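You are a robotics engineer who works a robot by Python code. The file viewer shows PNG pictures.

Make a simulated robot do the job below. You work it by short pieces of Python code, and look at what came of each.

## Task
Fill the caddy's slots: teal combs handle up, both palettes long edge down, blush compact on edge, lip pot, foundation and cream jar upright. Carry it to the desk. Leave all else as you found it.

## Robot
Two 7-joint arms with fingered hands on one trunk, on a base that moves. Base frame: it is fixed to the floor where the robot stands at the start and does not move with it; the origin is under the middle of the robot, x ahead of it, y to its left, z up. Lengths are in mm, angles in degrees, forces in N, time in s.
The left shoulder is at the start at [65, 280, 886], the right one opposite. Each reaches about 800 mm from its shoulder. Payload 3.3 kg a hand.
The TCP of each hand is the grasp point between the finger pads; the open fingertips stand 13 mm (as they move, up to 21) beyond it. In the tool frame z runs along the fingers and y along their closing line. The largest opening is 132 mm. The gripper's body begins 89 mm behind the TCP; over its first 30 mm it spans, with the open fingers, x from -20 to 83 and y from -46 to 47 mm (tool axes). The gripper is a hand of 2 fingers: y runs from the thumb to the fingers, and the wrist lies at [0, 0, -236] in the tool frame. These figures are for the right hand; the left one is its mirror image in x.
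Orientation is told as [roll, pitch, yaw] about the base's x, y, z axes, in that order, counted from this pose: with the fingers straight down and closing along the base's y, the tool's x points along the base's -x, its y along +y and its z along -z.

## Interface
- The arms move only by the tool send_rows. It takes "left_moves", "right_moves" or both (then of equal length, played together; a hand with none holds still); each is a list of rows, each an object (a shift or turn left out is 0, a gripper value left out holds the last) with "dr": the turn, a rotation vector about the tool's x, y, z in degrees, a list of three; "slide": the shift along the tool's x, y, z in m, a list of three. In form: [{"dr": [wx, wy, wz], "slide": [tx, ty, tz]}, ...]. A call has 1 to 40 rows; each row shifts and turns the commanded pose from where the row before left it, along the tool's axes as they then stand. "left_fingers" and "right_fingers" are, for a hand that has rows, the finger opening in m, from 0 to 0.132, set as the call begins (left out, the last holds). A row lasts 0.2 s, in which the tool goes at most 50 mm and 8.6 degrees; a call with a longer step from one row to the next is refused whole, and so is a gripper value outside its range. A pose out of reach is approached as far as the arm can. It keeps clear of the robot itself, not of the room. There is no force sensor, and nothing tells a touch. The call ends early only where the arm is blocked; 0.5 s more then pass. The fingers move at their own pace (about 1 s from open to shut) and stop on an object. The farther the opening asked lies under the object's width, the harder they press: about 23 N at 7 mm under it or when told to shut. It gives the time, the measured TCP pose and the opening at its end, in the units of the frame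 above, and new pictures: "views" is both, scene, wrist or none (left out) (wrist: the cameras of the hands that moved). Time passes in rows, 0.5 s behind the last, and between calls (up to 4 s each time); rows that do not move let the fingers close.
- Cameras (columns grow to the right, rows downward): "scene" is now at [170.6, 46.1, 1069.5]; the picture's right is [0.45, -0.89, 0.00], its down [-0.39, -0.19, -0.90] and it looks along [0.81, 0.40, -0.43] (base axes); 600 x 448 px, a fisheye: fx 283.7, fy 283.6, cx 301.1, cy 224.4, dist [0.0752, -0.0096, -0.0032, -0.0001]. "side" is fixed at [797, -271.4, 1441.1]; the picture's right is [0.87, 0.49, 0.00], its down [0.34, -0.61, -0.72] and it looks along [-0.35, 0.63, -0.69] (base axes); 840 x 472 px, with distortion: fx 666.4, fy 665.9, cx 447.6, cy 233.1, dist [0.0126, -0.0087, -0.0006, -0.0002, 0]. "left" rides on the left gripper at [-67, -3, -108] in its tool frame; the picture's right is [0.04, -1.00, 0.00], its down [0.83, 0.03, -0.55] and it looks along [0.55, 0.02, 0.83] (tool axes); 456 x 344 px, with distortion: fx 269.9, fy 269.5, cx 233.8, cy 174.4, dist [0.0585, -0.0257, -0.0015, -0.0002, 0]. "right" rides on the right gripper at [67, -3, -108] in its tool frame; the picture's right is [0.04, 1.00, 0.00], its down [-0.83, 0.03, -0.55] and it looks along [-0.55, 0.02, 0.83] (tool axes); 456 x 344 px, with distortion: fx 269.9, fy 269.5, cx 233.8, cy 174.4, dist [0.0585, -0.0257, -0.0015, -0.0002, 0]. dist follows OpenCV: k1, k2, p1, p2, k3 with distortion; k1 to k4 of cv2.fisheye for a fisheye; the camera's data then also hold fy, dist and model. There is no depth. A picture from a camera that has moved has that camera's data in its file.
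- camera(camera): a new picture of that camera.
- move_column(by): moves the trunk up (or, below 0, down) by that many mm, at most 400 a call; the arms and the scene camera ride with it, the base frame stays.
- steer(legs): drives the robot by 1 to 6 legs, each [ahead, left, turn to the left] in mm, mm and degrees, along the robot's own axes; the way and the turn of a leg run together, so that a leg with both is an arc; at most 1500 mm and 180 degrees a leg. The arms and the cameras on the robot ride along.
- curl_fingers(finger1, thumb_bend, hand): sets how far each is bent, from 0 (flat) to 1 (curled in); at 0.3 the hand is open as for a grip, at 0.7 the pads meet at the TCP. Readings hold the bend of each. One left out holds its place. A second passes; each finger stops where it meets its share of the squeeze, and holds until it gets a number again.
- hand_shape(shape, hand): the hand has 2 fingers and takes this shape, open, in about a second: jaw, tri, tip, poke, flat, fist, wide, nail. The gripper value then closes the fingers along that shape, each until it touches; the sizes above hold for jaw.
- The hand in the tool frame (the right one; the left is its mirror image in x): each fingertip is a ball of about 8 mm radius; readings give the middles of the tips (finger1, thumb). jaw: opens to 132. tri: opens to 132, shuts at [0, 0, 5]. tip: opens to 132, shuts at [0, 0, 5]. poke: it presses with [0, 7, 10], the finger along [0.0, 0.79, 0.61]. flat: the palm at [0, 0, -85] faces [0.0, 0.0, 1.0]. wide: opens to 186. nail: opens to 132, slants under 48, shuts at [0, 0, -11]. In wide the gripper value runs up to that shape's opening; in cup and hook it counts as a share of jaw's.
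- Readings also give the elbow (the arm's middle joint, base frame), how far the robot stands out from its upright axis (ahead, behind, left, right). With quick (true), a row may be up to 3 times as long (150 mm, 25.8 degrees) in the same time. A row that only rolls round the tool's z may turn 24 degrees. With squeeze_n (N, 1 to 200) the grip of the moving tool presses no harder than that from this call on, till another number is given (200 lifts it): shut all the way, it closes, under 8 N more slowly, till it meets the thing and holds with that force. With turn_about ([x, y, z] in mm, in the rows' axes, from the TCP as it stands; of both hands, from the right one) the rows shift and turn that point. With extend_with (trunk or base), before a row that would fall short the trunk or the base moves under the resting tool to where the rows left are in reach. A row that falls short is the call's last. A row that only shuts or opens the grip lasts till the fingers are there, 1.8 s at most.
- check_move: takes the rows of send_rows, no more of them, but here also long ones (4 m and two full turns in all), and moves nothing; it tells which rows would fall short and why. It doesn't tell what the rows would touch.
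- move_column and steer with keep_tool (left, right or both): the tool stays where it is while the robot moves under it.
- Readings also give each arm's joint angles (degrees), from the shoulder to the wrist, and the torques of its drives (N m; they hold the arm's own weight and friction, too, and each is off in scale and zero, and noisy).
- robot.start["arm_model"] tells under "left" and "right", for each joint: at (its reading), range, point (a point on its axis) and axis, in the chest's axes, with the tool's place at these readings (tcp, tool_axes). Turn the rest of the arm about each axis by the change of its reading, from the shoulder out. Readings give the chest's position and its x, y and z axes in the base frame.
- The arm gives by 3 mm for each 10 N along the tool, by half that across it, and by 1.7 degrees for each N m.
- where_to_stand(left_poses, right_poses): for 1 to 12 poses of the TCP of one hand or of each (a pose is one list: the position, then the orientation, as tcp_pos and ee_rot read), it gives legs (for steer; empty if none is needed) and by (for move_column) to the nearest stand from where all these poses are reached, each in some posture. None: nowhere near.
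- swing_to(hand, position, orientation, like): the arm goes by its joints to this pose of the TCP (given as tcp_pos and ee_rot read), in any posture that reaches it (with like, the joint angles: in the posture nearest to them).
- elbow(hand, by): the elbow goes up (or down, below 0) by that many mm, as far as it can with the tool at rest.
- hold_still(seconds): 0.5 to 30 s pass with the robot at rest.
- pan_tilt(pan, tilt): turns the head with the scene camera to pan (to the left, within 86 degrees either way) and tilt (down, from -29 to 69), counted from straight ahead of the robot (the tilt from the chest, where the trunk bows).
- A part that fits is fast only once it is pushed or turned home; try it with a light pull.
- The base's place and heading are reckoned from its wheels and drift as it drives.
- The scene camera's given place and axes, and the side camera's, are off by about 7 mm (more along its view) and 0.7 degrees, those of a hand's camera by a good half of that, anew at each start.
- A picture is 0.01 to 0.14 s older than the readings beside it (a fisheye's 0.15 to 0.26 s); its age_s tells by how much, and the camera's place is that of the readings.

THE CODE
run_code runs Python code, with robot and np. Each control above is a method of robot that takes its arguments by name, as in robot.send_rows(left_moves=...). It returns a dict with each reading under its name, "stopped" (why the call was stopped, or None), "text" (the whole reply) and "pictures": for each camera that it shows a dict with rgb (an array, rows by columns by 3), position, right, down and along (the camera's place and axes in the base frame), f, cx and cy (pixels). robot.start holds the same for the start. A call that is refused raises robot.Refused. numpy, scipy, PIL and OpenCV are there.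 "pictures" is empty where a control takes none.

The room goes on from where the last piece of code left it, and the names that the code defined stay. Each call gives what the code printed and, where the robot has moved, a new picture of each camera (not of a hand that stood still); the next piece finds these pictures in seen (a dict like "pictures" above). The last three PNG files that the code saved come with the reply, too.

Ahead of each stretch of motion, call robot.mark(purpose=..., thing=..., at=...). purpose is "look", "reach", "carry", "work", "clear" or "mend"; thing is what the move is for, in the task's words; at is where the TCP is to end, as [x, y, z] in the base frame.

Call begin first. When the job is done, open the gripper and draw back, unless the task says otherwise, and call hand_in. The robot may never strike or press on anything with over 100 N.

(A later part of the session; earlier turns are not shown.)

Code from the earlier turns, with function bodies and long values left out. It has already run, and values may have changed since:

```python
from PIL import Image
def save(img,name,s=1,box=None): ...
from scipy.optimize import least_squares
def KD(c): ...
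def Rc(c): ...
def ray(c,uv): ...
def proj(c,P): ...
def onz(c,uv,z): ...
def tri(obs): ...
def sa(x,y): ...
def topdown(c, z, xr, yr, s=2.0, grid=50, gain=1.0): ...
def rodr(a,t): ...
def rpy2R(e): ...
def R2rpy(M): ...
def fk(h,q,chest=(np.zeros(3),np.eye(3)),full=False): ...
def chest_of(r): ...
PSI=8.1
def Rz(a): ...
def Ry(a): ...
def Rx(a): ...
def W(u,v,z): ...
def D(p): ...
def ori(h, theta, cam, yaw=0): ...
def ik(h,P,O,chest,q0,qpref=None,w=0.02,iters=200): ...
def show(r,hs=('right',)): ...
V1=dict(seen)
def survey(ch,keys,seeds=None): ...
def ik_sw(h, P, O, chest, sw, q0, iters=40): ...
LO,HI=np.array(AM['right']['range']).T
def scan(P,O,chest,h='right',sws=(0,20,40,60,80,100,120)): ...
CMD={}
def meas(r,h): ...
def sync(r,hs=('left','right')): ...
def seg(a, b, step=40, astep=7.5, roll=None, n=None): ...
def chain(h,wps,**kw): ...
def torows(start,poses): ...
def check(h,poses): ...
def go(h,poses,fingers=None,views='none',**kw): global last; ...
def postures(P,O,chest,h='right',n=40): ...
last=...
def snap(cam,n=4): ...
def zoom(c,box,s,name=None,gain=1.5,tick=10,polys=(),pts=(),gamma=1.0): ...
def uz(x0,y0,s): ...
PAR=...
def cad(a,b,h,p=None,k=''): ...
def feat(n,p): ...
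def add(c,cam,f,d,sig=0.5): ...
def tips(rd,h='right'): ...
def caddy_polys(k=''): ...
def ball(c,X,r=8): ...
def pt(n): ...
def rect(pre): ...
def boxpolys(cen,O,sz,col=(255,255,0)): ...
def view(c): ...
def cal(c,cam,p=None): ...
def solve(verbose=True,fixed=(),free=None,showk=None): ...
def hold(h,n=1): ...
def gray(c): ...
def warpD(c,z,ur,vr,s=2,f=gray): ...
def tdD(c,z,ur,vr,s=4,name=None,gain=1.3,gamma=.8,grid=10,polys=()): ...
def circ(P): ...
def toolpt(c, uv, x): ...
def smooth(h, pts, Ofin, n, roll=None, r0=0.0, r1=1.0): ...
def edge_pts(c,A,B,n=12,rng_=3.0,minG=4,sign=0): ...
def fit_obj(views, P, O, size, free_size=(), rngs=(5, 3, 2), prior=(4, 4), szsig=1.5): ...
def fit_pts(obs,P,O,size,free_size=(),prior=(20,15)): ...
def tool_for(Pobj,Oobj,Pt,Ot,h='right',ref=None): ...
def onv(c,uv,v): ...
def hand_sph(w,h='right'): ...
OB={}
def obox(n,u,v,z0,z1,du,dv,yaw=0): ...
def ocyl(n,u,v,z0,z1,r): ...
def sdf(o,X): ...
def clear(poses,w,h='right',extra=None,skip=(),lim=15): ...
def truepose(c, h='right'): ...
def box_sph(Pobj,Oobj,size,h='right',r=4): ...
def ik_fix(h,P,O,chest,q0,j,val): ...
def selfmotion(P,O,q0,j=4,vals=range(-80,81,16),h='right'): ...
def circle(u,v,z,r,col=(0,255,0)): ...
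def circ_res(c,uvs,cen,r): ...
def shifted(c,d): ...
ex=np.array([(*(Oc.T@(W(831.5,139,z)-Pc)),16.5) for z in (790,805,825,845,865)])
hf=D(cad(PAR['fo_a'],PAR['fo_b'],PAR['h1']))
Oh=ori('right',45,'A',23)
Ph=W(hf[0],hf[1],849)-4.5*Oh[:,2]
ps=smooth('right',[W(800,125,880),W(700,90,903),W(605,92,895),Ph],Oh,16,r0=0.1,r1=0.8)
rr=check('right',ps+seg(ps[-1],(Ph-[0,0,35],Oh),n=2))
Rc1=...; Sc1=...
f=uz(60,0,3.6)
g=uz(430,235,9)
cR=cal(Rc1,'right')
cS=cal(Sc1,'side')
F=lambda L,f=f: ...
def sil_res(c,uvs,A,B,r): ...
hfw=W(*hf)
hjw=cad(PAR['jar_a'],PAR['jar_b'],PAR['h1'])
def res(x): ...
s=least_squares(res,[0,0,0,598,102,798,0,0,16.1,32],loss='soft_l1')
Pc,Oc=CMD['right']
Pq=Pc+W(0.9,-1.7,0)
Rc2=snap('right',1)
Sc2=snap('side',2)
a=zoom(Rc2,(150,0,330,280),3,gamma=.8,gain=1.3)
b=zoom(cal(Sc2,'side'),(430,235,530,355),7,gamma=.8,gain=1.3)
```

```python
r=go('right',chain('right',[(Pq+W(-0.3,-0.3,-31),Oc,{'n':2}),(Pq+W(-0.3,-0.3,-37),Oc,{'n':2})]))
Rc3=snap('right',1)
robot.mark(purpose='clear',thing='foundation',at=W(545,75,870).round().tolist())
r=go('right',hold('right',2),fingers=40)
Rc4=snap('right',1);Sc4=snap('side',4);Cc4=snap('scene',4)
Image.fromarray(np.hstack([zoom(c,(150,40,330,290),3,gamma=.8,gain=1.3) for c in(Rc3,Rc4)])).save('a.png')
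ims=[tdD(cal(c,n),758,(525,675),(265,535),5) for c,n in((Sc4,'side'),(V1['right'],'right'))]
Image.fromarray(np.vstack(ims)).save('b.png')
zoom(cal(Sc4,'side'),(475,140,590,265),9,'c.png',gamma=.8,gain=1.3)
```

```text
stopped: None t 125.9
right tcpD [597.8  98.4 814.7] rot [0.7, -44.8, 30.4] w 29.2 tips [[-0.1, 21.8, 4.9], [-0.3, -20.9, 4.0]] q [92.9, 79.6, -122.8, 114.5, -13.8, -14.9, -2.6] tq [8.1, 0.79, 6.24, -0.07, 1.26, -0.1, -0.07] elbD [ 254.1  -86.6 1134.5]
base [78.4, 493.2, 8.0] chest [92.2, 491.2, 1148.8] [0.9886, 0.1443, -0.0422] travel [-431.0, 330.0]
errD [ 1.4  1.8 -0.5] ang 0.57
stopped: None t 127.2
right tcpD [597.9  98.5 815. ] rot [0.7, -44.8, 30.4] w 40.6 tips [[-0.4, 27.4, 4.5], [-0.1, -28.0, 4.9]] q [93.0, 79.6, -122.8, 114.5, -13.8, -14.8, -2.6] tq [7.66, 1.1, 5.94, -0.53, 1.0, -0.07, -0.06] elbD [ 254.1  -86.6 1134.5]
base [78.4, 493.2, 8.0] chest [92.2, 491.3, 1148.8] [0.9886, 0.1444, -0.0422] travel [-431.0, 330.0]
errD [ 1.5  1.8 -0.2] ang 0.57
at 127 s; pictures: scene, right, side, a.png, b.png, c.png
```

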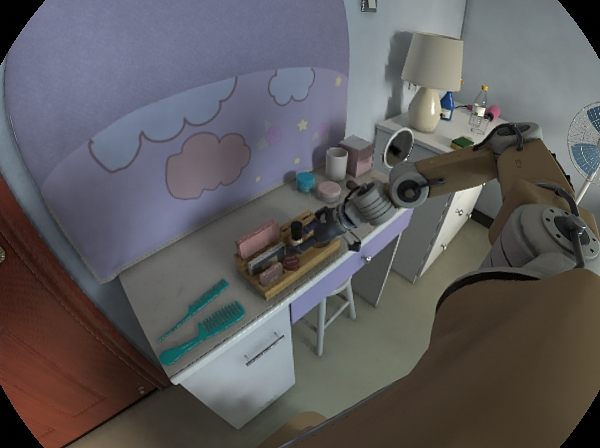

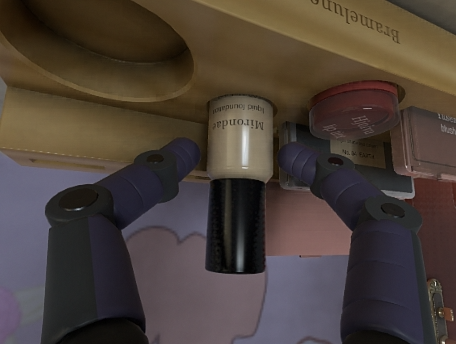

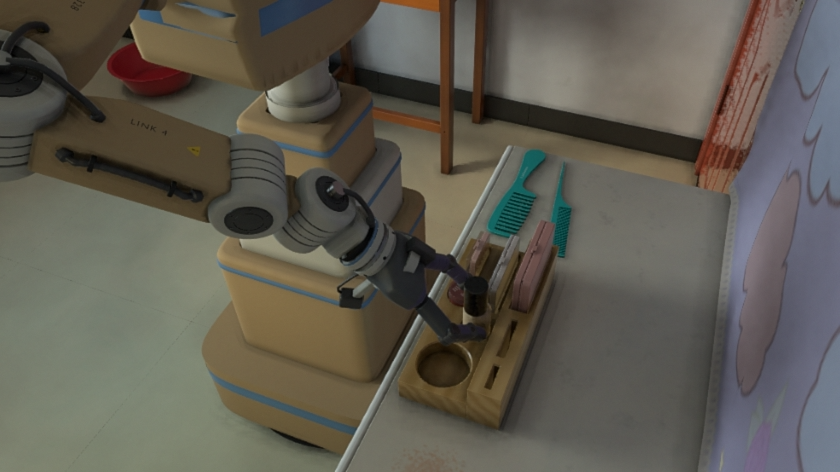

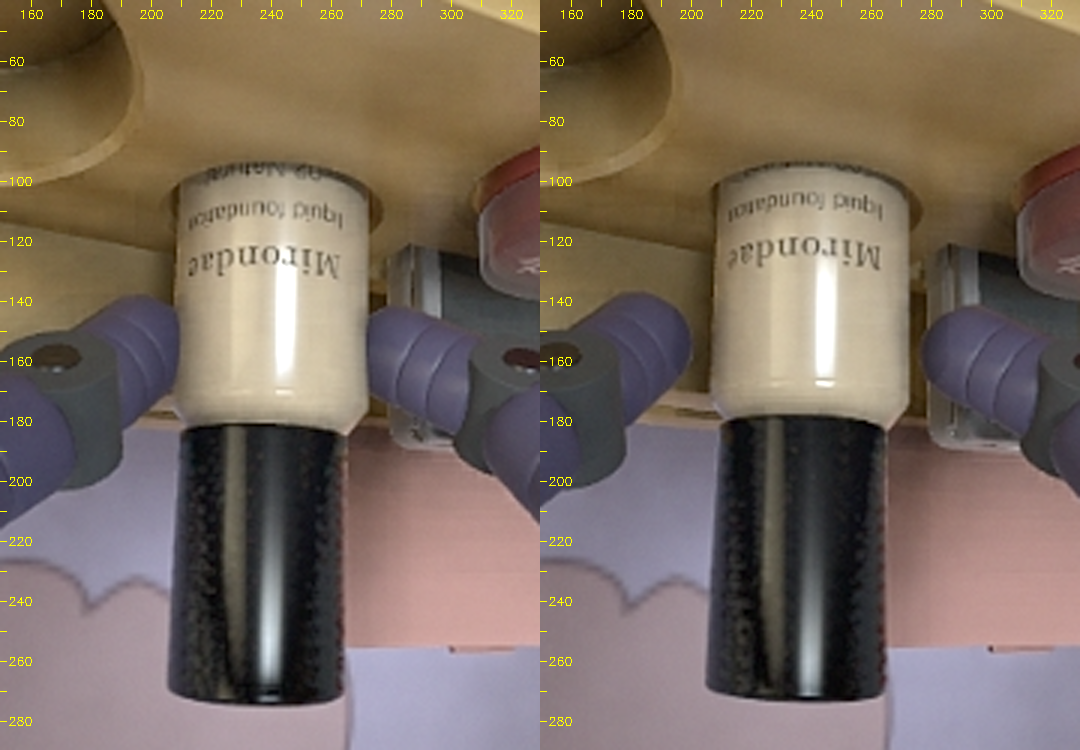

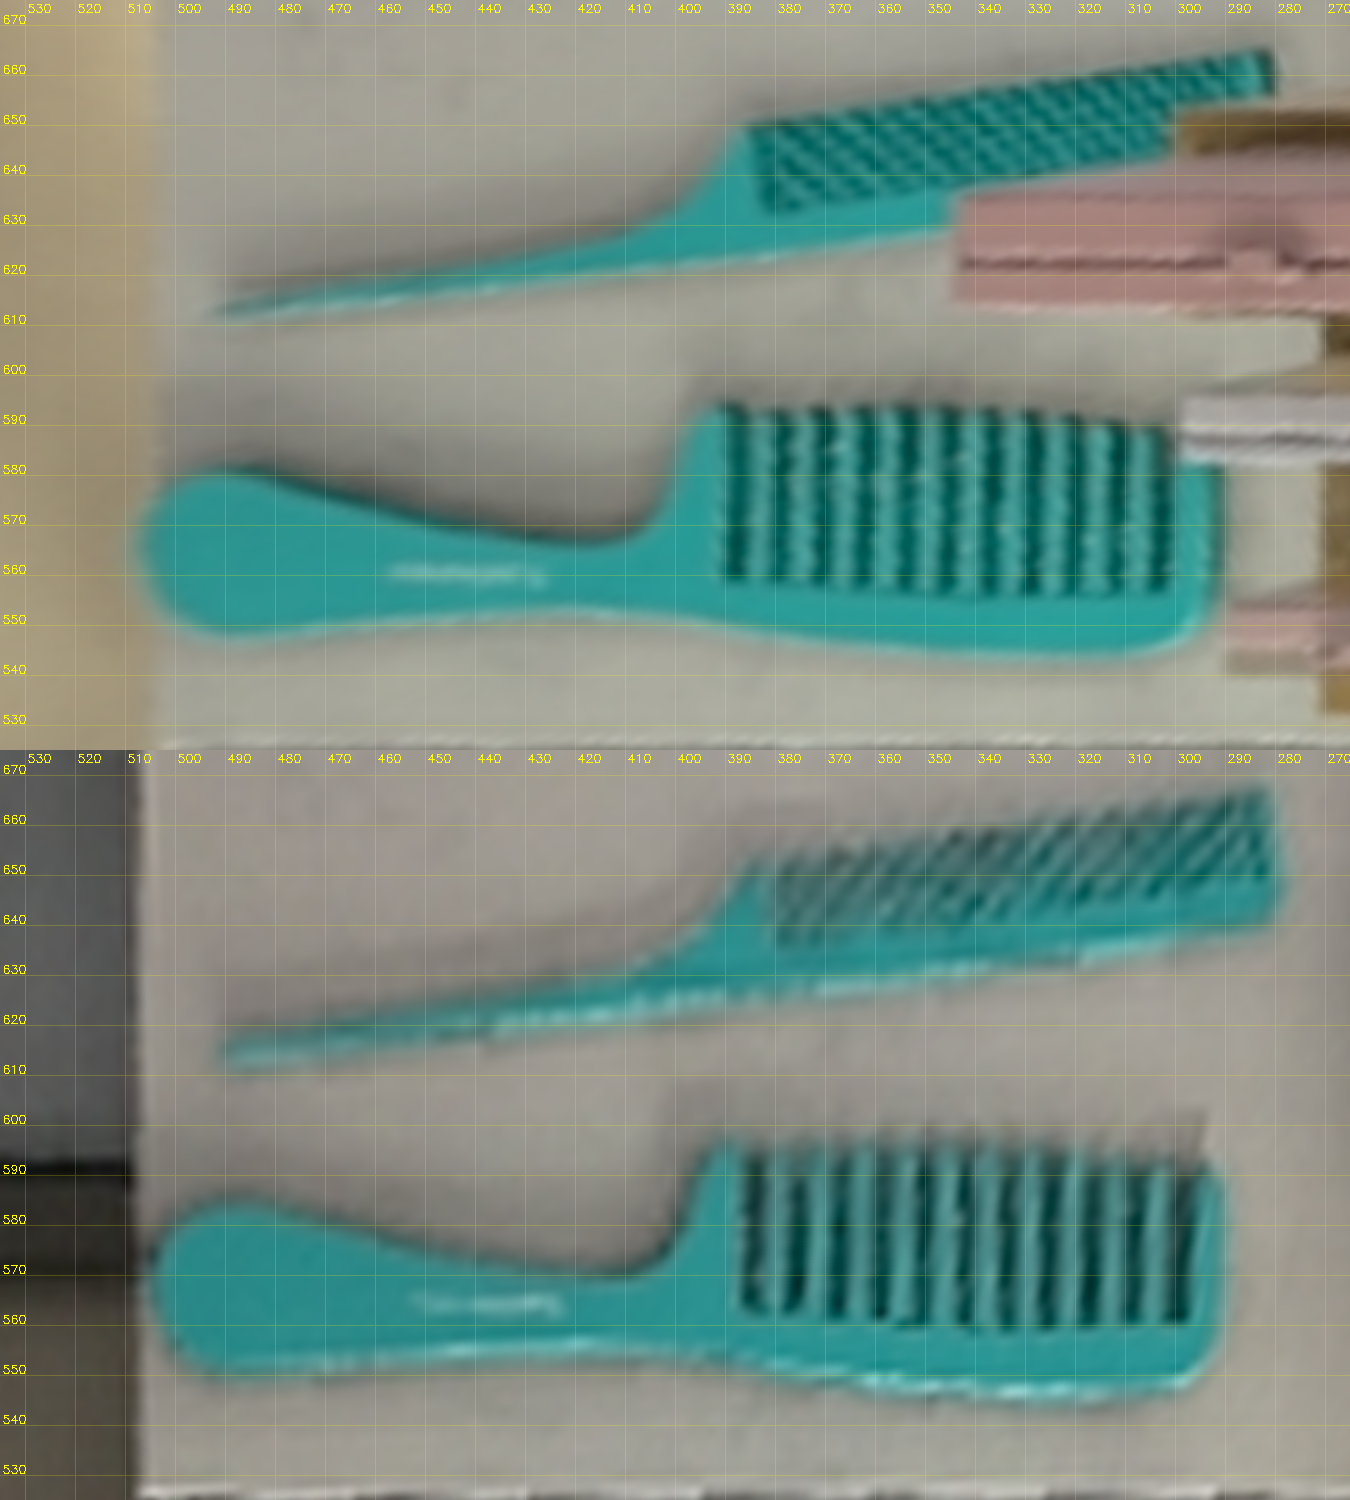

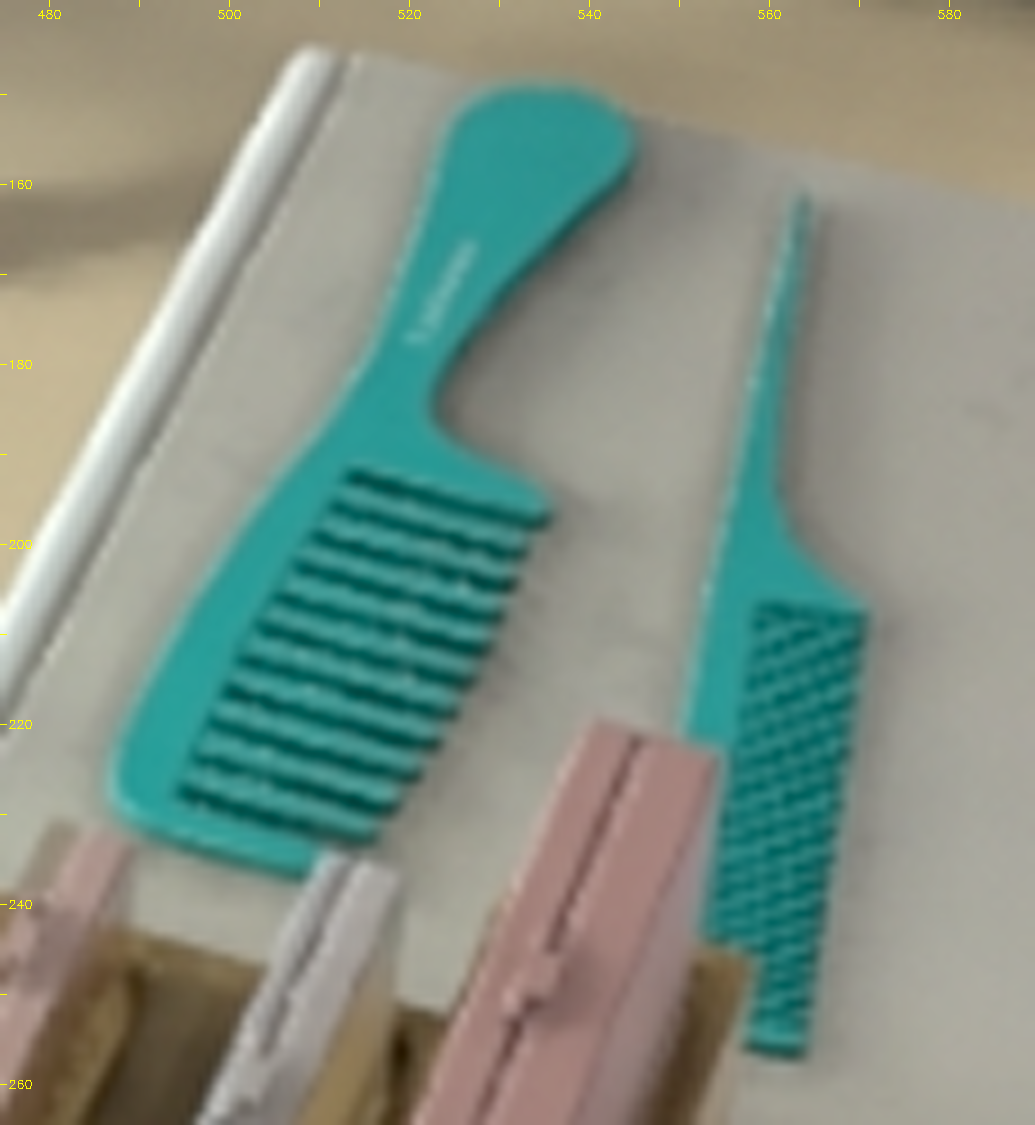

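```python
from PIL import Image
cs=snap('side',4); cc=snap('scene',4); cr=snap('right',2)
Image.fromarray(cs['rgb'].astype(np.uint8)).resize((1680,944),Image.LANCZOS).save('a_side.png')
Image.fromarray(cc['rgb'].astype(np.uint8)).resize((1200,896),Image.LANCZOS).save('a_scene.png')
Image.fromarray(cr['rgb'].astype(np.uint8)).resize((912,688),Image.LANCZOS).save('a_right.png')
print(LO,HI)
print({k:v for k,v in last.items() if k not in('pictures','text')})
```

```text
[ -66.  -23. -147.    2.  -84. -115. -172.] [170. 147. 147. 144.  84. 115. 172.]
{'stopped': None, 'time_s': 127.2, 'left_tcp_pos': [273.0, 779.1, 1115.3], 'left_ee_rot': [0.1, -0.1, 8.3], 'left_gripper_width': 131.8, 'left_shape': 'jaw', 'left_bend': [0.3, 0.3], 'left_fingertips': [[0.9, 74.1, 4.9], [0.5, -74.7, 4.7]], 'left_joint angles': [0.2, 146.5, 50.1, 129.8, -59.3, 63.4, -91.8], 'left_joint torques': [4.29, 2.59, 1.82, -4.66, -0.02, -0.03, -0.06], 'left_elbow': [75.1, 916.8, 1401.1], 'right_tcp_pos': [578.1, 181.8, 815.0], 'right_ee_rot': [0.7, -44.8, 30.4], 'right_gripper_width': 40.6, 'right_shape': 'jaw', 'right_bend': [0.58, 0.58], 'right_fingertips': [[-0.4, 27.4, 4.5], [-0.1, -28.0, 4.9]], 'right_joint angles': [93.0, 79.6, -122.8, 114.5, -13.8, -14.8, -2.6], 'right_joint torques': [7.66, 1.1, 5.94, -0.53, 1.0, -0.07, -0.06], 'right_elbow': [263.8, -49.9, 1134.5], "right joints allow a turn about the tool's z of": [170.0, -170.0], 'trunk travel left (down, up)': [-431.0, 330.0], 'robot x, y, heading': [78.4, 493.2, 8.0], 'stands out': [476.0, 295.0, 494.0, 630.0], 'chest position': [92.2, 491.3, 1148.8], 'chest axes': [[0.9886, 0.1444, -0.0422], [-0.1445, 0.9895, 0.001], [0.0419, 0.0051, 0.9991]], 'head pan, tilt': [-41.9, 41.9]}
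at 127 s; pictures: a_side.png, a_scene.png, a_right.png
```

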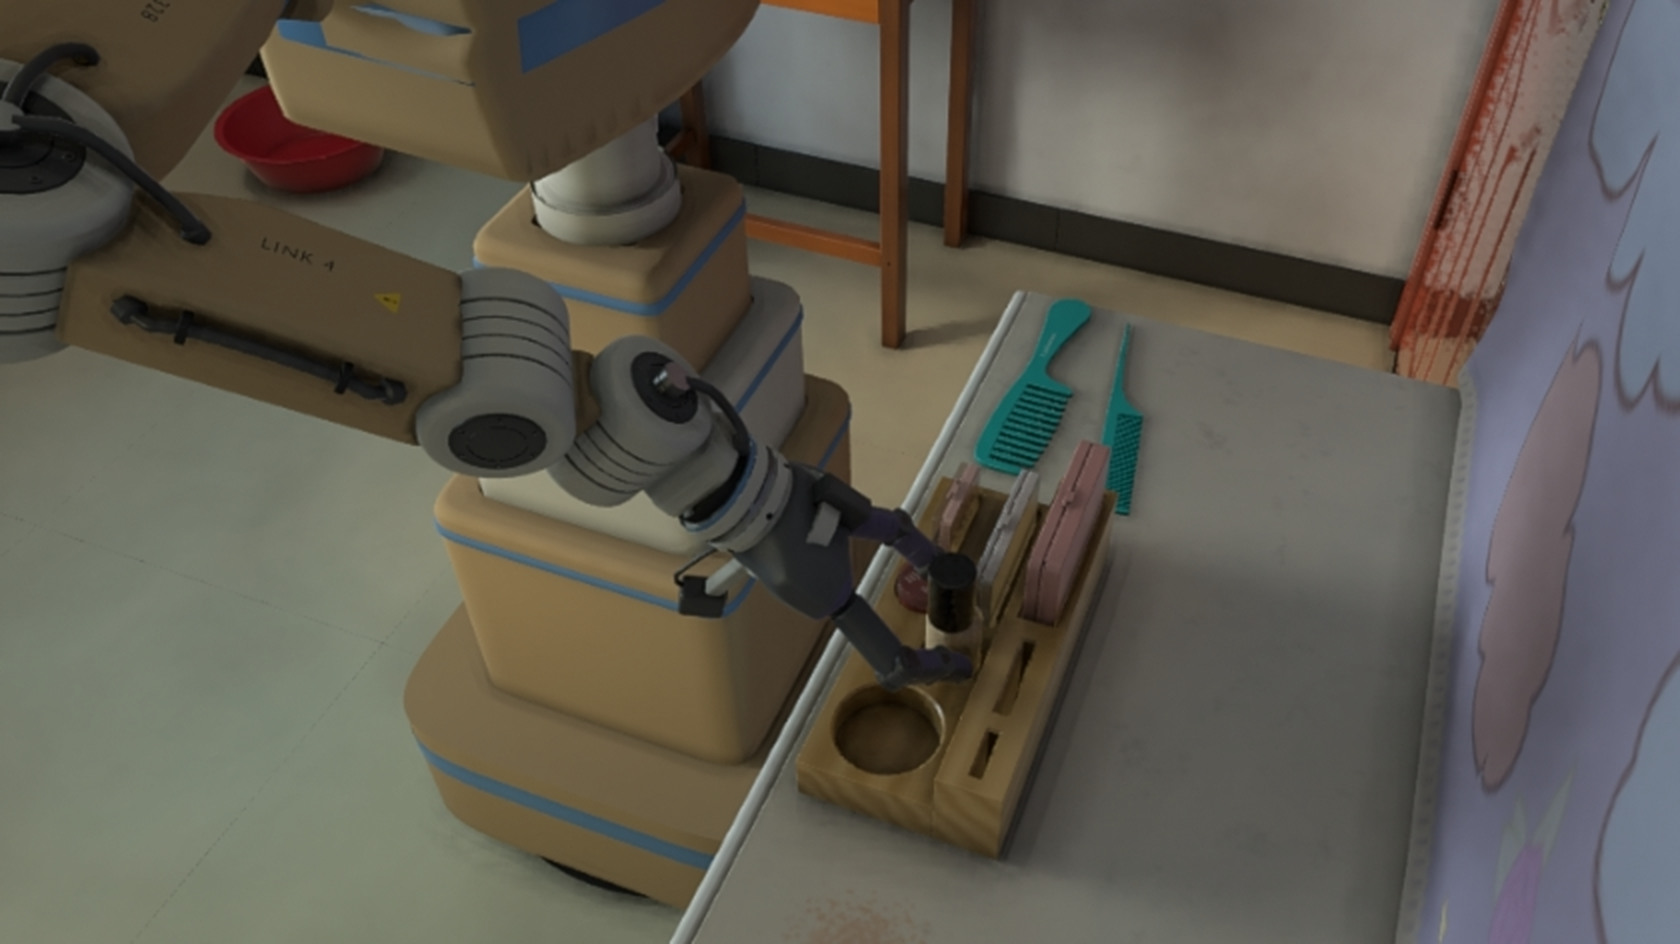

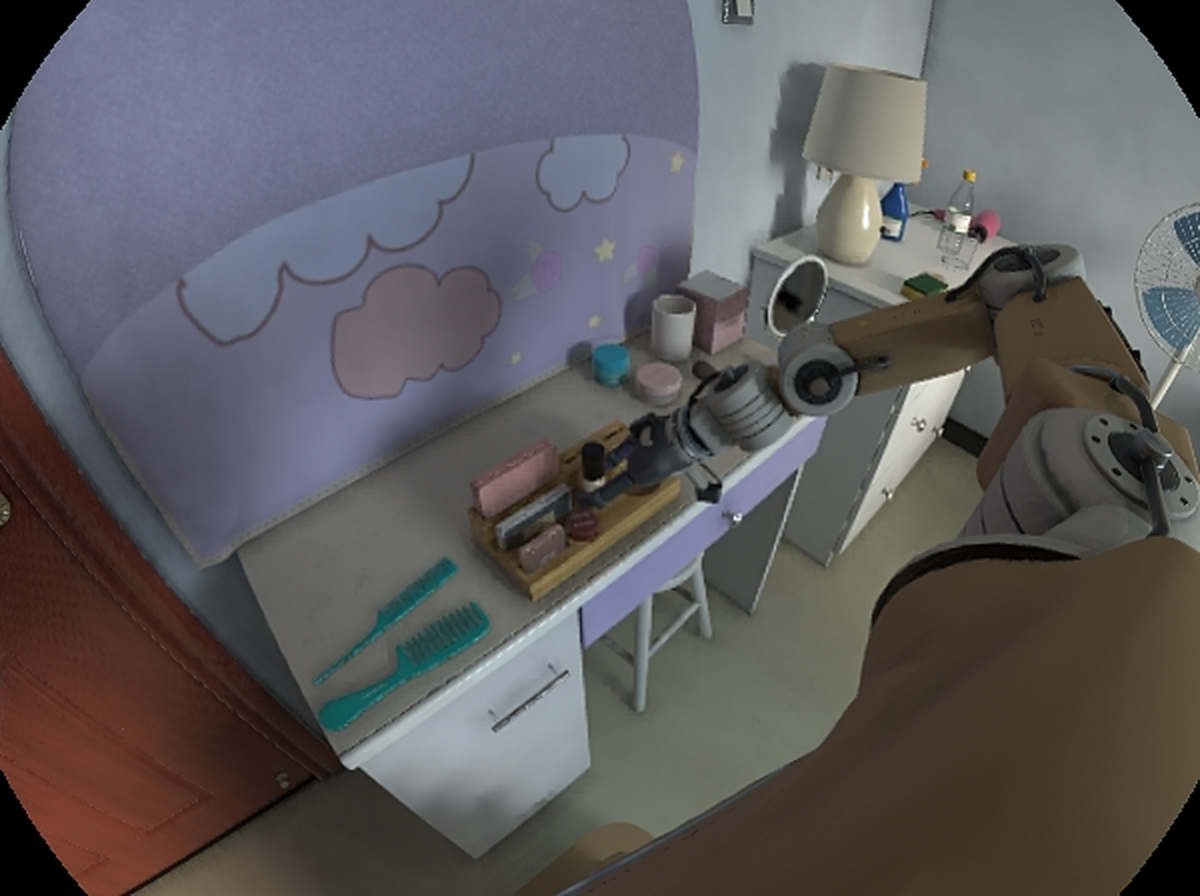

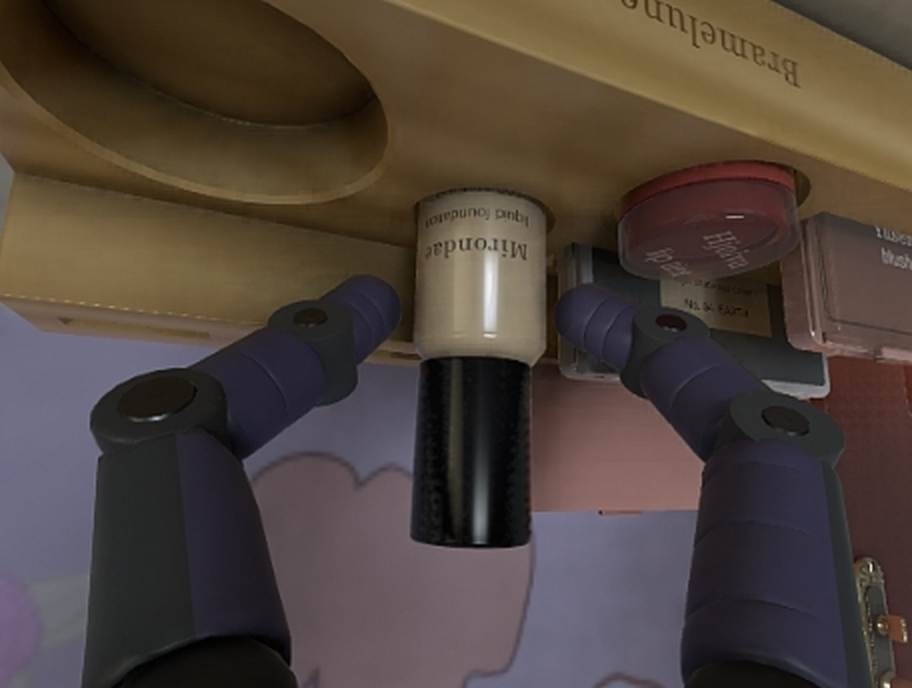

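```python
ocyl('found',598.8,99.9,770,867,16.5)
ch=chest_of(last)
for nm,P,O in [('wide pick',W(561,420,765),ori('right',0,'B',90)),('tail pick',W(623,415,765),ori('right',0,'B',97)),
               ('wide ins',W(645,86,900),ori('right',90,'B',0)),('wide hover',W(645,86,960),ori('right',90,'B',0)),('tail ins',W(645,32,900),ori('right',90,'B',0)),
               ('wide pickA',W(561,420,765),ori('right',0,'A',90)),('tail pickA',W(623,415,765),ori('right',0,'A',97))]:
    print(nm)
    for m,q,e in postures(P,O,ch,n=60)[:6]: print('   ',round(m),q.round(0),e.round(0))
```

```text
wide pick
    5 [ 85.  -6. -99.  61. -79.  -2. 157.] [ 463.  250. 1110.]
    2 [  33.  -16.  -28.   79.    4. -113.   28.] [340. 286. 923.]
    2 [  32.  -18.  -22.   79.   -9. -113.   36.] [337. 292. 923.]
    1 [  35.  -13.  -37.   77.   25. -114.   15.] [350. 277. 927.]
    0 [  32.  -23.   -9.   75.  -37. -115.   55.] [336. 310. 932.]
    0 [ 107.  -16. -143.   76.  -36.   26. -172.] [ 451.  288. 1197.]
tail pick
    7 [ 63. -16. -12.  27. -69. -87.  82.] [ 435.  279. 1037.]
    5 [  94.  -18. -137.   42.  -55.   35.  154.] [ 449.  303. 1137.]
    4 [  53.  -19.   -5.   43.  -53. -100.   64.] [410. 288. 996.]
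    4 [  45.  -19.  -22.   57.    8. -104.   13.] [383. 296. 967.]
    4 [  48.  -19.   -8.   51.  -37. -103.   49.] [395. 292. 979.]
    4 [  47.  -19.  -28.   53.   31. -103.   -4.] [387. 302. 975.]
wide ins
    32 [ -0.  55. -40. 112.  43. -15. 130.] [194. -37. 966.]
    31 [-11.  41. -14. 113.  23. -12. 122.] [155.   8. 921.]
    30 [-11.  16.  13. 114.  -9. -11. 110.] [141. 108. 870.]
    30 [-13.  29.  -1. 114.   8. -11. 116.] [141.  52. 893.]
    27 [ -7.   4.  25. 113. -24. -12. 104.] [157. 159. 858.]
    22 [ 25.  63. -77. 110.  62. -20. 137.] [ 244.  -56. 1006.]
wide hover
    22 [ 32.  71. -79. 122.  60. -28. 135.] [ 245.  -73. 1043.]
    22 [ 20.  69. -64. 122.  55. -27. 134.] [ 231.  -71. 1031.]
    22 [  9.  66. -49. 122.  49. -26. 133.] [ 215.  -66. 1014.]
    21 [  1.  62. -36. 123.  42. -25. 131.] [200. -58. 997.]
    21 [ -1.   2.  32. 123. -35. -24. 110.] [184. 169. 856.]
    21 [ -8.  52. -17. 123.  28. -23. 127.] [172. -31. 958.]
tail ins
    36 [-14.  44.  -4. 108.  16.  -6. 130.] [145.  -7. 936.]
    36 [-11.  54. -19. 107.  30.  -8. 136.] [165. -39. 969.]
    36 [-13.  27.  14. 108.  -6.  -5. 120.] [139.  53. 893.]
    32 [ -4.   9.  34. 107. -33.  -8. 108.] [170. 132. 861.]
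    29 [ -0.  64. -41. 106.  44. -11. 143.] [ 195.  -62. 1003.]
    26 [ 10.  68. -57. 106.  51. -13. 146.] [ 213.  -69. 1019.]
wide pickA
    15 [  96.   -8. -120.   68.  -63.   14.  -11.] [ 463.  259. 1151.]
    9 [  89.   -6. -106.   63.  -75.    3.  -19.] [ 464.  251. 1122.]
    2 [  32.  -17.  -25.   79.   -3. -113. -148.] [338. 289. 923.]
    2 [  34.  -15.  -32.   78.   13. -113. -158.] [344. 281. 924.]
    2 [  32.  -19.  -18.   78.  -19. -113. -137.] [335. 298. 925.]
    1 [  36.  -13.  -38.   77.   27. -114. -167.] [351. 277. 928.]
tail pickA
    7 [ 70. -16. -24.  17. -72. -73. -92.] [ 445.  282. 1067.]
    7 [  61.  -16.   -9.   30.  -67.  -90. -101.] [ 431.  280. 1029.]
    4 [  52.  -19.   -5.   46.  -49. -101. -120.] [405. 289. 991.]
    4 [  47.  -19.  -10.   54.  -27. -103. -139.] [390. 293. 973.]
    4 [  97.  -19. -143.   47.  -47.   38.  -18.] [ 450.  302. 1147.]
    2 [  88.  -21. -127.   27.  -69.   29.  -42.] [ 440.  318. 1113.]
at 127 s; pictures: none, as the robot has not moved
```

```python
def chest_at(u,v,z,yaw=0):
    return (W(u+14,v,z),Rz(PSI+yaw)@Ry(2.4))
print(Ry(2.4)[:,0], ch[1][:,0], D(ch[0]))
for (bu,bv,cz) in [(150,125,1149),(150,125,1050),(120,80,1100)]:
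    c_=chest_at(bu,bv,cz)
    print('=== base',bu,bv,cz)
    for nm,P,O in [('wide pick',W(561,420,765),ori('left',0,'B',90)),('tail pick',W(623,415,765),ori('left',0,'B',97)),
               ('wide ins',W(645,86,900),ori('left',90,'B',0)),('tail ins',W(645,32,900),ori('left',90,'B',0))]:
        print(nm, O[:,0].round(2))
        for m,q,e in postures(P,O,c_,'left',n=40)[:4]: print('   ',round(m),q.round(0),e.round(0))
```

```text
[ 1.  0. -0.] [ 1.   0.1 -0. ] [ 160.5  473.4 1148.8]
=== base 150 125 1149
wide pick [ 0.1 -1.   0. ]
    11 [  90.   37. -105.   91.  -73.   -2.  -37.] [ 429.  558. 1131.]
    1 [ 80.  38. -89.  88. -83.  -9. -41.] [ 423.  560. 1099.]
    1 [108. -22. 141.  96.  44.  11.  19.] [ 453.  311. 1205.]
tail pick [ 0.3 -1.   0. ]
    4 [101. -19. 134.  73.  53.  19.  39.] [ 463.  330. 1173.]
    4 [ 84.  27. -93.  62. -80.  -3. -48.] [ 451.  509. 1107.]
    1 [ 94. -22. 118.  69.  65.  11.  48.] [ 461.  318. 1146.]
    1 [  38.   -4.   16.   77.  -32. -114. -154.] [373. 390. 929.]
wide ins [-0. -0. -1.]
    4 [  79.  -19. -136.   80.   17. -103. -153.] [ 439.  293. 1068.]
    4 [  71.  -19. -113.   72.  -59. -105. -100.] [ 425.  283. 1042.]
    2 [ 21. -21. -72.  67.  73. -12.  91.] [276. 275. 904.]
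tail ins [-0. -0. -1.]
=== base 150 125 1050
wide pick [ 0.1 -1.   0. ]
    20 [ 118.   34. -127.  101.  -64.   16.  -26.] [ 418.  548. 1144.]
    8 [ 109.   38. -113.   99.  -76.   12.  -30.] [ 420.  560. 1112.]
tail pick [ 0.3 -1.   0. ]
    7 [ 106.   27. -113.   74.  -77.   16.  -37.] [ 447.  514. 1103.]
    5 [ 119.   20. -142.   82.  -51.   30.  -22.] [ 440.  488. 1156.]
    3 [115. -20. 133.  80.  59.  27.  38.] [ 447.  322. 1142.]
    0 [110. -23. 121.  77.  70.  21.  44.] [ 450.  312. 1119.]
wide ins [-0. -0. -1.]
    4 [  75.  -11.  -94.   91.  -53. -111. -124.] [449. 322. 965.]
    0 [  95.  -21. -139.   90.   58. -111.  172.] [ 446.  281. 1043.]
tail ins [-0. -0. -1.]
    2 [  85.  -21. -118.   81.   15. -103. -168.] [ 441.  277. 1004.]
    1 [  78.  -22.  -98.   76.  -50. -105. -124.] [431. 268. 983.]
=== base 120 80 1100
wide pick [ 0.1 -1.   0. ]
    8 [  98.   39. -109.   83.  -76.    7.  -46.] [ 393.  522. 1117.]
    8 [112. -15. 135.  89.  50.  20.  17.] [ 427.  301. 1177.]
    2 [101. -21. 114.  84.  71.  10.  27.] [ 430.  277. 1131.]
    0 [ 92. -23.  97.  80.  83.   1.  33.] [ 430.  271. 1096.]
tail pick [ 0.3 -1.   0. ]
    14 [104.  -9. 131.  61.  60.  28.  41.] [ 440.  333. 1139.]
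    12 [ 98. -11. 116.  55.  72.  19.  52.] [ 442.  329. 1116.]
    4 [  94.   25. -105.   49.  -80.   10.  -58.] [ 427.  456. 1100.]
    1 [ 92. -11.  99.  47.  83.   6.  61.] [ 442.  329. 1093.]
wide ins [-0. -0. -1.]
    11 [  80.   -6. -109.   90.  -48. -104. -114.] [ 429.  302. 1028.]
    6 [ 18. -17. -57.  87.  61. -14.  75.] [241. 251. 844.]
    0 [  90.  -13. -143.   90.   45. -103. -172.] [ 430.  276. 1068.]
tail ins [-0. -0. -1.]
    5 [  79.  -18. -108.   74.  -56.  -99. -107.] [ 410.  243. 1028.]
    0 [  83.  -17. -133.   79.   33.  -99. -172.] [ 417.  253. 1039.]
at 127 s; pictures: none, as the robot has not moved
```

```python
for (bu,bv,cz) in [(147,473,1070),(147,473,1000),(147,473,930)]:
    c_=chest_at(bu,bv,cz)
    print('=== base',bu,bv,cz)
    for nm,P,O in [('wide pick',W(561,420,770),ori('right',0,'B',90)),('wide up',W(561,400,850),ori('right',0,'B',90)),('tail pick',W(623,415,770),ori('right',0,'B',97)),
               ('wide hover',W(645,86,960),ori('right',90,'B',0)),('tail ins',W(645,32,900),ori('right',90,'B',0))]:
        print(nm)
        for m,q,e in postures(P,O,c_,'right',n=40)[:4]: print('   ',round(m),q.round(0),e.round(0))
```

```text
=== base 147 473 1070
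wide pick
    4 [ 100.   -5. -103.   70.  -80.   12.  165.] [ 464.  244. 1103.]
    1 [ 124.  -17. -146.   84.  -26.   35. -164.] [ 425.  289. 1192.]
    0 [ 119.  -12. -136.   82.  -41.   33. -172.] [ 437.  273. 1178.]
wide up
    4 [ 115.   -1. -106.   77.  -79.   26.  168.] [ 449.  225. 1173.]
    0 [ 132.   -8. -136.   87.  -40.   41. -172.] [ 411.  252. 1236.]
tail pick
    6 [ 100.  -17. -117.   37.  -78.   28.  138.] [ 448.  301. 1093.]
wide hover
    11 [ 50.  79. -85. 133.  52. -39. 141.] [ 240.  -90. 1016.]
    11 [ 38.  79. -71. 133.  49. -39. 140.] [ 233.  -89. 1007.]
    11 [  8.   8.  34. 133. -47. -39. 128.] [230. 134. 787.]
    11 [ 27.  78. -58. 133.  45. -39. 140.] [227. -88. 998.]
tail ins
    24 [  1.  11.  38. 120. -42. -22. 120.] [195. 118. 786.]
    24 [ 10.  79. -49. 119.  47. -23. 148.] [207. -90. 993.]
    24 [ -6.  22.  27. 120. -25. -20. 125.] [164.  68. 804.]
    24 [-16.  55.  -0. 120.  16. -19. 138.] [152. -48. 902.]
=== base 147 473 1000
wide pick
    3 [ 131.  -12. -137.   84.  -36.   42. -169.] [ 410.  272. 1158.]
    0 [ 110.   -5. -101.   71.  -84.   21.  165.] [ 454.  245. 1082.]
wide up
    1 [ 145.  -12. -146.   86.  -21.   55. -163.] [ 366.  266. 1211.]
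    0 [ 124.   -3. -106.   71.  -84.   35.  162.] [ 428.  236. 1144.]
    0 [ 141.   -9. -137.   85.  -37.   53. -172.] [ 380.  254. 1202.]
tail pick
    5 [ 111.  -18. -124.   41.  -77.   41.  141.] [ 438.  302. 1073.]
wide hover
    7 [ 19.  25.  31. 137. -62. -48. 158.] [277.  55. 760.]
    7 [-34. 103.   8. 137.  42. -48. 160.] [ 240.  -92. 1037.]
    6 [ 11.  41.  20. 138. -39. -48. 159.] [236.  -5. 791.]
    6 [ 72.  87. -87. 138.  26. -47. 160.] [219. -98. 985.]
tail ins
    17 [ 10.  17.  42. 127. -55. -32. 137.] [237.  90. 731.]
    17 [  1.  29.  32. 127. -37. -30. 140.] [196.  38. 751.]
    16 [ -9.  44.  22. 128. -16. -29. 145.] [166. -19. 796.]
    16 [-15.  57.  15. 128.  -0. -29. 148.] [159. -56. 844.]
=== base 147 473 930
wide pick
    4 [ 124.   -7. -109.   69.  -80.   38.  164.] [ 425.  255. 1072.]
    2 [ 143.  -15. -145.   84.  -20.   55. -160.] [ 370.  281. 1131.]
    0 [ 139.  -11. -135.   81.  -39.   53. -172.] [ 386.  268. 1120.]
wide up
    0 [ 152.  -12. -147.   80.  -19.   67. -163.] [ 341.  267. 1160.]
    0 [ 136.  -10. -118.   61.  -84.   55.  153.] [ 390.  266. 1116.]
    0 [ 150.  -11. -141.   78.  -33.   66. -172.] [ 349.  262. 1156.]
tail pick
    1 [ 121.  -22. -138.   38.  -74.   62.  141.] [ 417.  320. 1039.]
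wide hover
    6 [ 48.  -3.  15. 138.  62. -99.  16.] [407. 200. 747.]
    6 [  31.   69.    3.  138.  -49.  -48. -164.] [253. -81. 852.]
    6 [  34.   80.  -10.  138.  -34.  -48. -164.] [230. -95. 898.]
    6 [ 128.   87. -113.  138.  -20.  -48. -164.] [216. -98. 943.]
tail ins
    10 [  9.  44.  31. 131. -47. -36. 162.] [226. -20. 732.]
    8 [  59.  -14.   48.  131.   64. -107.  -20.] [429. 243. 788.]
    5 [ -8.  64.  25. 132. -19. -35. 167.] [181. -75. 807.]
    3 [-21.  73.  28. 132.  -6. -35. 169.] [173. -91. 853.]
at 127 s; pictures: none, as the robot has not moved
```

```python
Pc,Oc=CMD['right']
Ow=ori('right',0,'B',90)
ret=[(Pc-Oc[:,2]*d,Oc) for d in (15,40,70)]
print([D(p) for p,o in ret])
sv=CMD['right'];CMD['right']=ret[-1]
trav=smooth('right',[W(535,110,915),W(540,250,925),W(555,390,885),W(561,418,840)],Ow,18,roll=+1)
CMD['right']=sv
path=ret+trav
clear(path,40,lim=40)
down=seg(path[-1],(W(561,420,768),Ow),step=25)
r=check('right',path+down)
print({k:v for k,v in r.items() if k not in ('text','pictures')})
```

```text
[array([586.7,  92.6, 825.8]), array([570.4,  85.6, 843.5]), array([550.9,  77.4, 864.7])]
max step 26.64222308210915 max turn 6.810838958002267
clear {'cad1': (25.7, 0, [0.0, 28.0, 5.0]), 'cad2': (15.4, 0, [0.0, -28.0, 5.0]), 'dark': (16.1, 0, [0.0, 28.0, 5.0]), 'lip': (15.7, 0, [0.0, 28.0, 5.0]), 'found': (3.8, 0, [0.0, 28.0, 5.0])}
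24 every row is in reach
right fingertips at the last pose, as now bent (base frame): [[524.0, 501.0, 764.0], [469.0, 493.0, 765.0]]
{'stopped': None, 'every row is in reach': '', 'right fingertips at the last pose, as now bent (base frame)': [[524.0, 501.0, 764.0], [469.0, 493.0, 765.0]]}
at 127 s; pictures: scene, side
```

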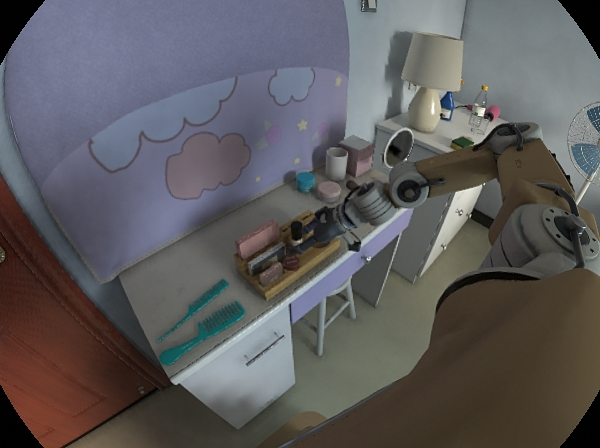

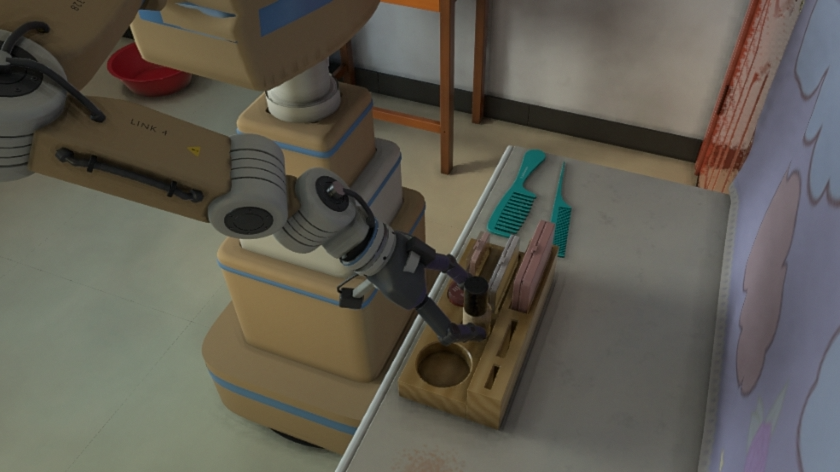

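```python
Oi=ori('right',90,'B',0)
sv=CMD['right'];CMD['right']=(W(561,420,810),Ow)
car=smooth('right',[W(565,380,900),W(590,250,990),W(630,110,1000),W(645,86,965)],Oi,15,r0=0,r1=1)
CMD['right']=sv
r=check('right',path+[(W(561,420,772),Ow),(W(561,420,810),Ow)]+car+[(W(645,86,895),Oi)])
cs=cal(snap('side',6),'side');cs_combs=cs
tdD(cs,760,(510,680),(260,520),5,'combs.png',gain=1.5)
```

```text
max step 34.270772128743744 max turn 8.525739029705306
39 right hand would fall short: row 24, 25, 26, 27, 28, 29, 30, 31, 32, 33, 34, 35, 36, 37, 38, 39 (row 24: joint 5, 7 at its end (1 is at the shoulder); short by 7.0 mm and 2.0 degrees; another posture of the arm reaches the last pose; with extend_with the robot looks for a place from which the rows are in reach)
right fingertips at the last pose, as now bent (base frame): [[636.0, 150.0, 895.0], [627.0, 206.0, 895.0]]
at 127 s; pictures: scene, side, combs.png
```

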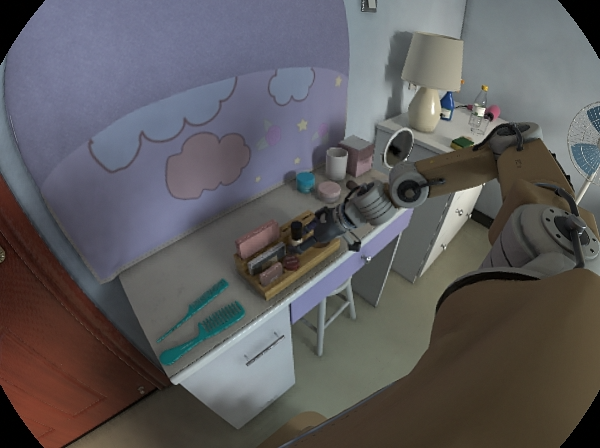

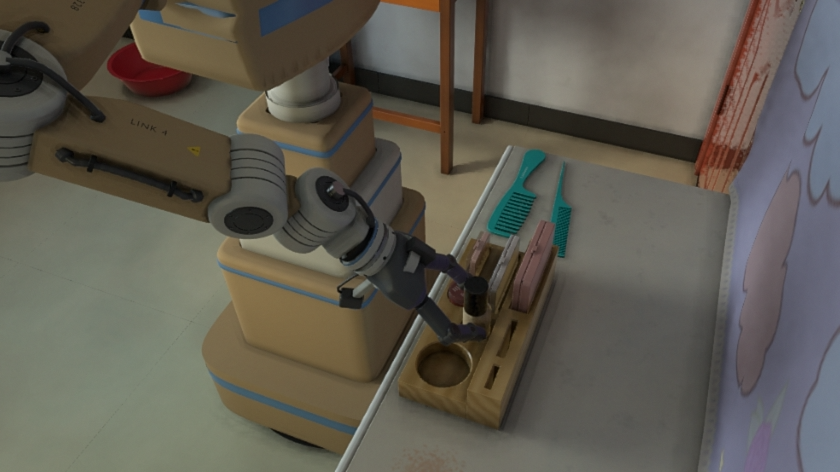

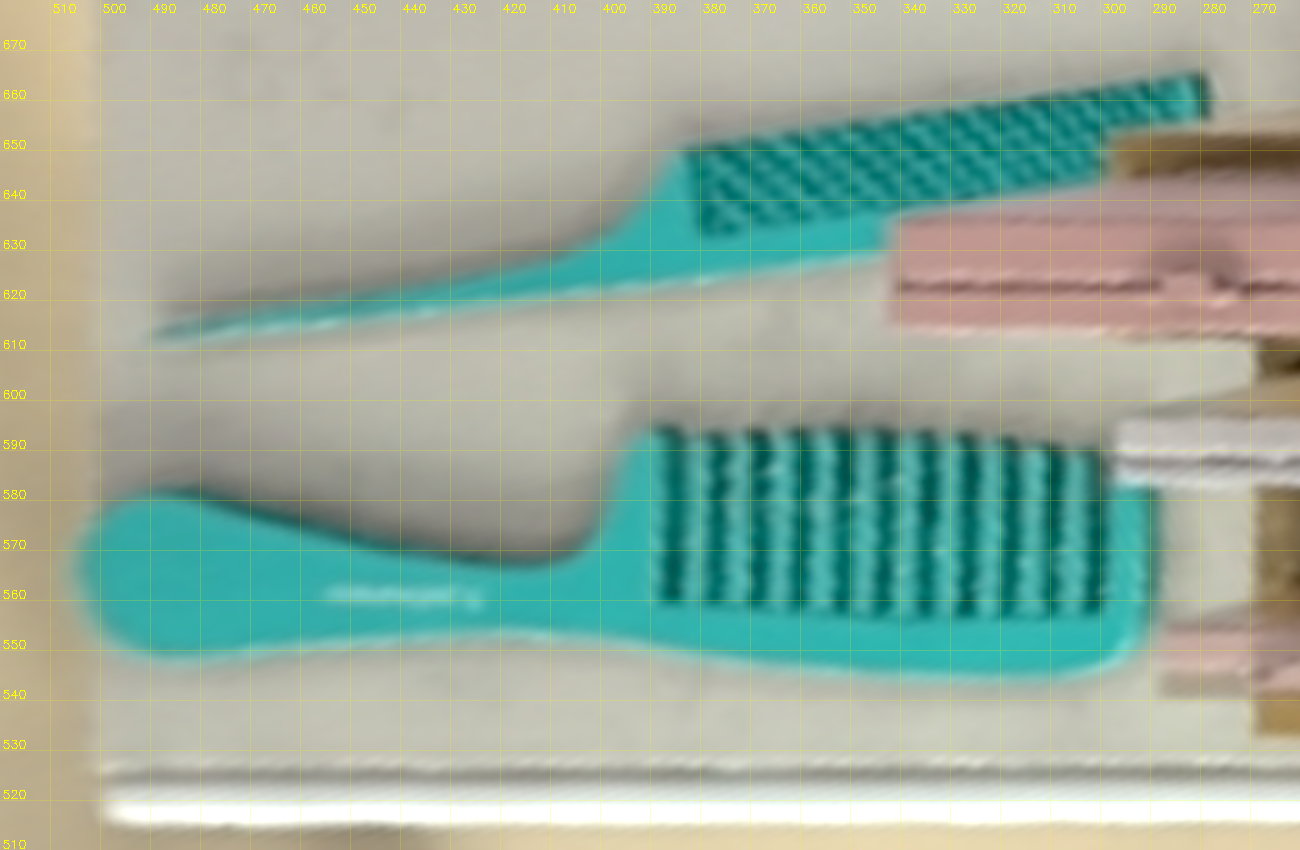

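```python
from scipy.interpolate import PchipInterpolator
def flow(start,pts,Ofin,n,pit=(0,1),rol=(0,1),roll=None,ease=False,quiet=False):
    P0_,O0=start;Pp=np.array([P0_]+[np.array(p,float) for p in pts]);d=np.r_[0,np.cumsum(np.linalg.norm(np.diff(Pp,axis=0),axis=1))];d/=d[-1]
    sp=PchipInterpolator(d,Pp);t=np.arange(1,n+1)/n
    z0,z1=O0[:,2],Ofin[:,2];ax=np.cross(z0,z1);s=np.linalg.norm(ax);ang=np.arctan2(s,z0@z1);ax=ax/s if s>1e-9 else np.array([1.,0,0])
    M=(rodr(ax,ang)@O0).T@Ofin;ph=np.arctan2(M[1,0],M[0,0])
    if roll is not None and ph*roll<0 and abs(ph)>0.5: ph+=roll*2*np.pi
    a=np.clip((t-pit[0])/(pit[1]-pit[0]),0,1);b=np.clip((t-rol[0])/(rol[1]-rol[0]),0,1)
    tt=t
    if ease: tt=0.5*t+0.5*(3*t**2-2*t**3)
    out=[(sp(x),rodr(ax,ang*y)@O0@rodr([0,0,1],ph*z)) for x,y,z in zip(tt,a,b)]
    rw=torows(start,out)
    if not quiet: print('max step',round(max(np.linalg.norm(x['slide']) for x in rw)*1000,1),'max turn',round(max(np.linalg.norm(x['dr']) for x in rw),1))
    return out
CMD['right']=ret[-1]
trav_c=smooth('right',[W(535,110,915),W(540,250,925),W(555,390,885),W(561,418,840)],Ow,9,roll=+1)
CMD['right']=sv
pre=[ret[-1]]+trav_c+[(W(561,420,772),Ow),(W(561,420,800),Ow)]
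for pit,rol in [((0,.7),(.3,1)),((0,.8),(.4,1)),((0,1),(.3,1)),((0,.6),(.15,1))]:
    car=flow(pre[-1],[W(570,390,880),W(595,270,960),W(630,120,1000),W(645,86,965)],Oi,20,pit,rol)
    print(pit,rol); r=check('right',pre+car+[(W(645,86,895),Oi)])
```

```text
max step 50.10398874195995 max turn 13.618830931581806
max step 25.6 max turn 9.1
(0, 0.7) (0.3, 1)
33 right hand would fall short: row 14, 15, 16, 17, 18, 19, 20, 21, 22, 23, 24, 25, 26, 27, 28, 29, 30, 31, 32, 33 (row 14: joint 5, 7 at its end (1 is at the shoulder); short by 12.0 mm and 3.0 degrees; another posture of the arm reaches the last pose; with extend_with the robot looks for a place from which the rows are in reach)
right fingertips at the last pose, as now bent (base frame): [[636.0, 150.0, 894.0], [627.0, 205.0, 894.0]]
max step 25.6 max turn 9.4
(0, 0.8) (0.4, 1)
33 right hand would fall short: row 14, 15, 16, 17, 18, 19, 20, 21, 22, 23, 24, 25, 26, 27, 28, 29, 30, 31, 32, 33 (row 14: joint 5, 7 at its end (1 is at the shoulder); short by 8.0 mm and 2.0 degrees; another posture of the arm reaches the last pose; with extend_with the robot looks for a place from which the rows are in reach)
right fingertips at the last pose, as now bent (base frame): [[636.0, 150.0, 895.0], [627.0, 205.0, 895.0]]
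max step 25.6 max turn 7.8
(0, 1) (0.3, 1)
33 right hand would fall short: row 15, 16, 17, 18, 19, 20, 21, 22, 23, 24, 25, 26, 27, 28, 29, 30, 31, 32, 33 (row 15: joint 5, 7 at its end (1 is at the shoulder); short by 21.0 mm and 4.0 degrees; another posture of the arm reaches the last pose; with extend_with the robot looks for a place from which the rows are in reach)
right fingertips at the last pose, as now bent (base frame): [[636.0, 150.0, 895.0], [627.0, 205.0, 895.0]]
max step 25.6 max turn 9.2
(0, 0.6) (0.15, 1)
33 right hand would fall short: row 14, 15, 16, 17, 18, 19, 20, 21, 22, 23, 24, 25, 26, 27, 28, 29, 30, 31, 32, 33 (row 14: joint 5, 7 at its end (1 is at the shoulder); short by 17.0 mm and 5.0 degrees; another posture of the arm reaches the last pose; with extend_with the robot looks for a place from which the rows are in reach)
right fingertips at the last pose, as now bent (base frame): [[636.0, 150.0, 894.0], [627.0, 205.0, 894.0]]
at 127 s; pictures: scene, side
```

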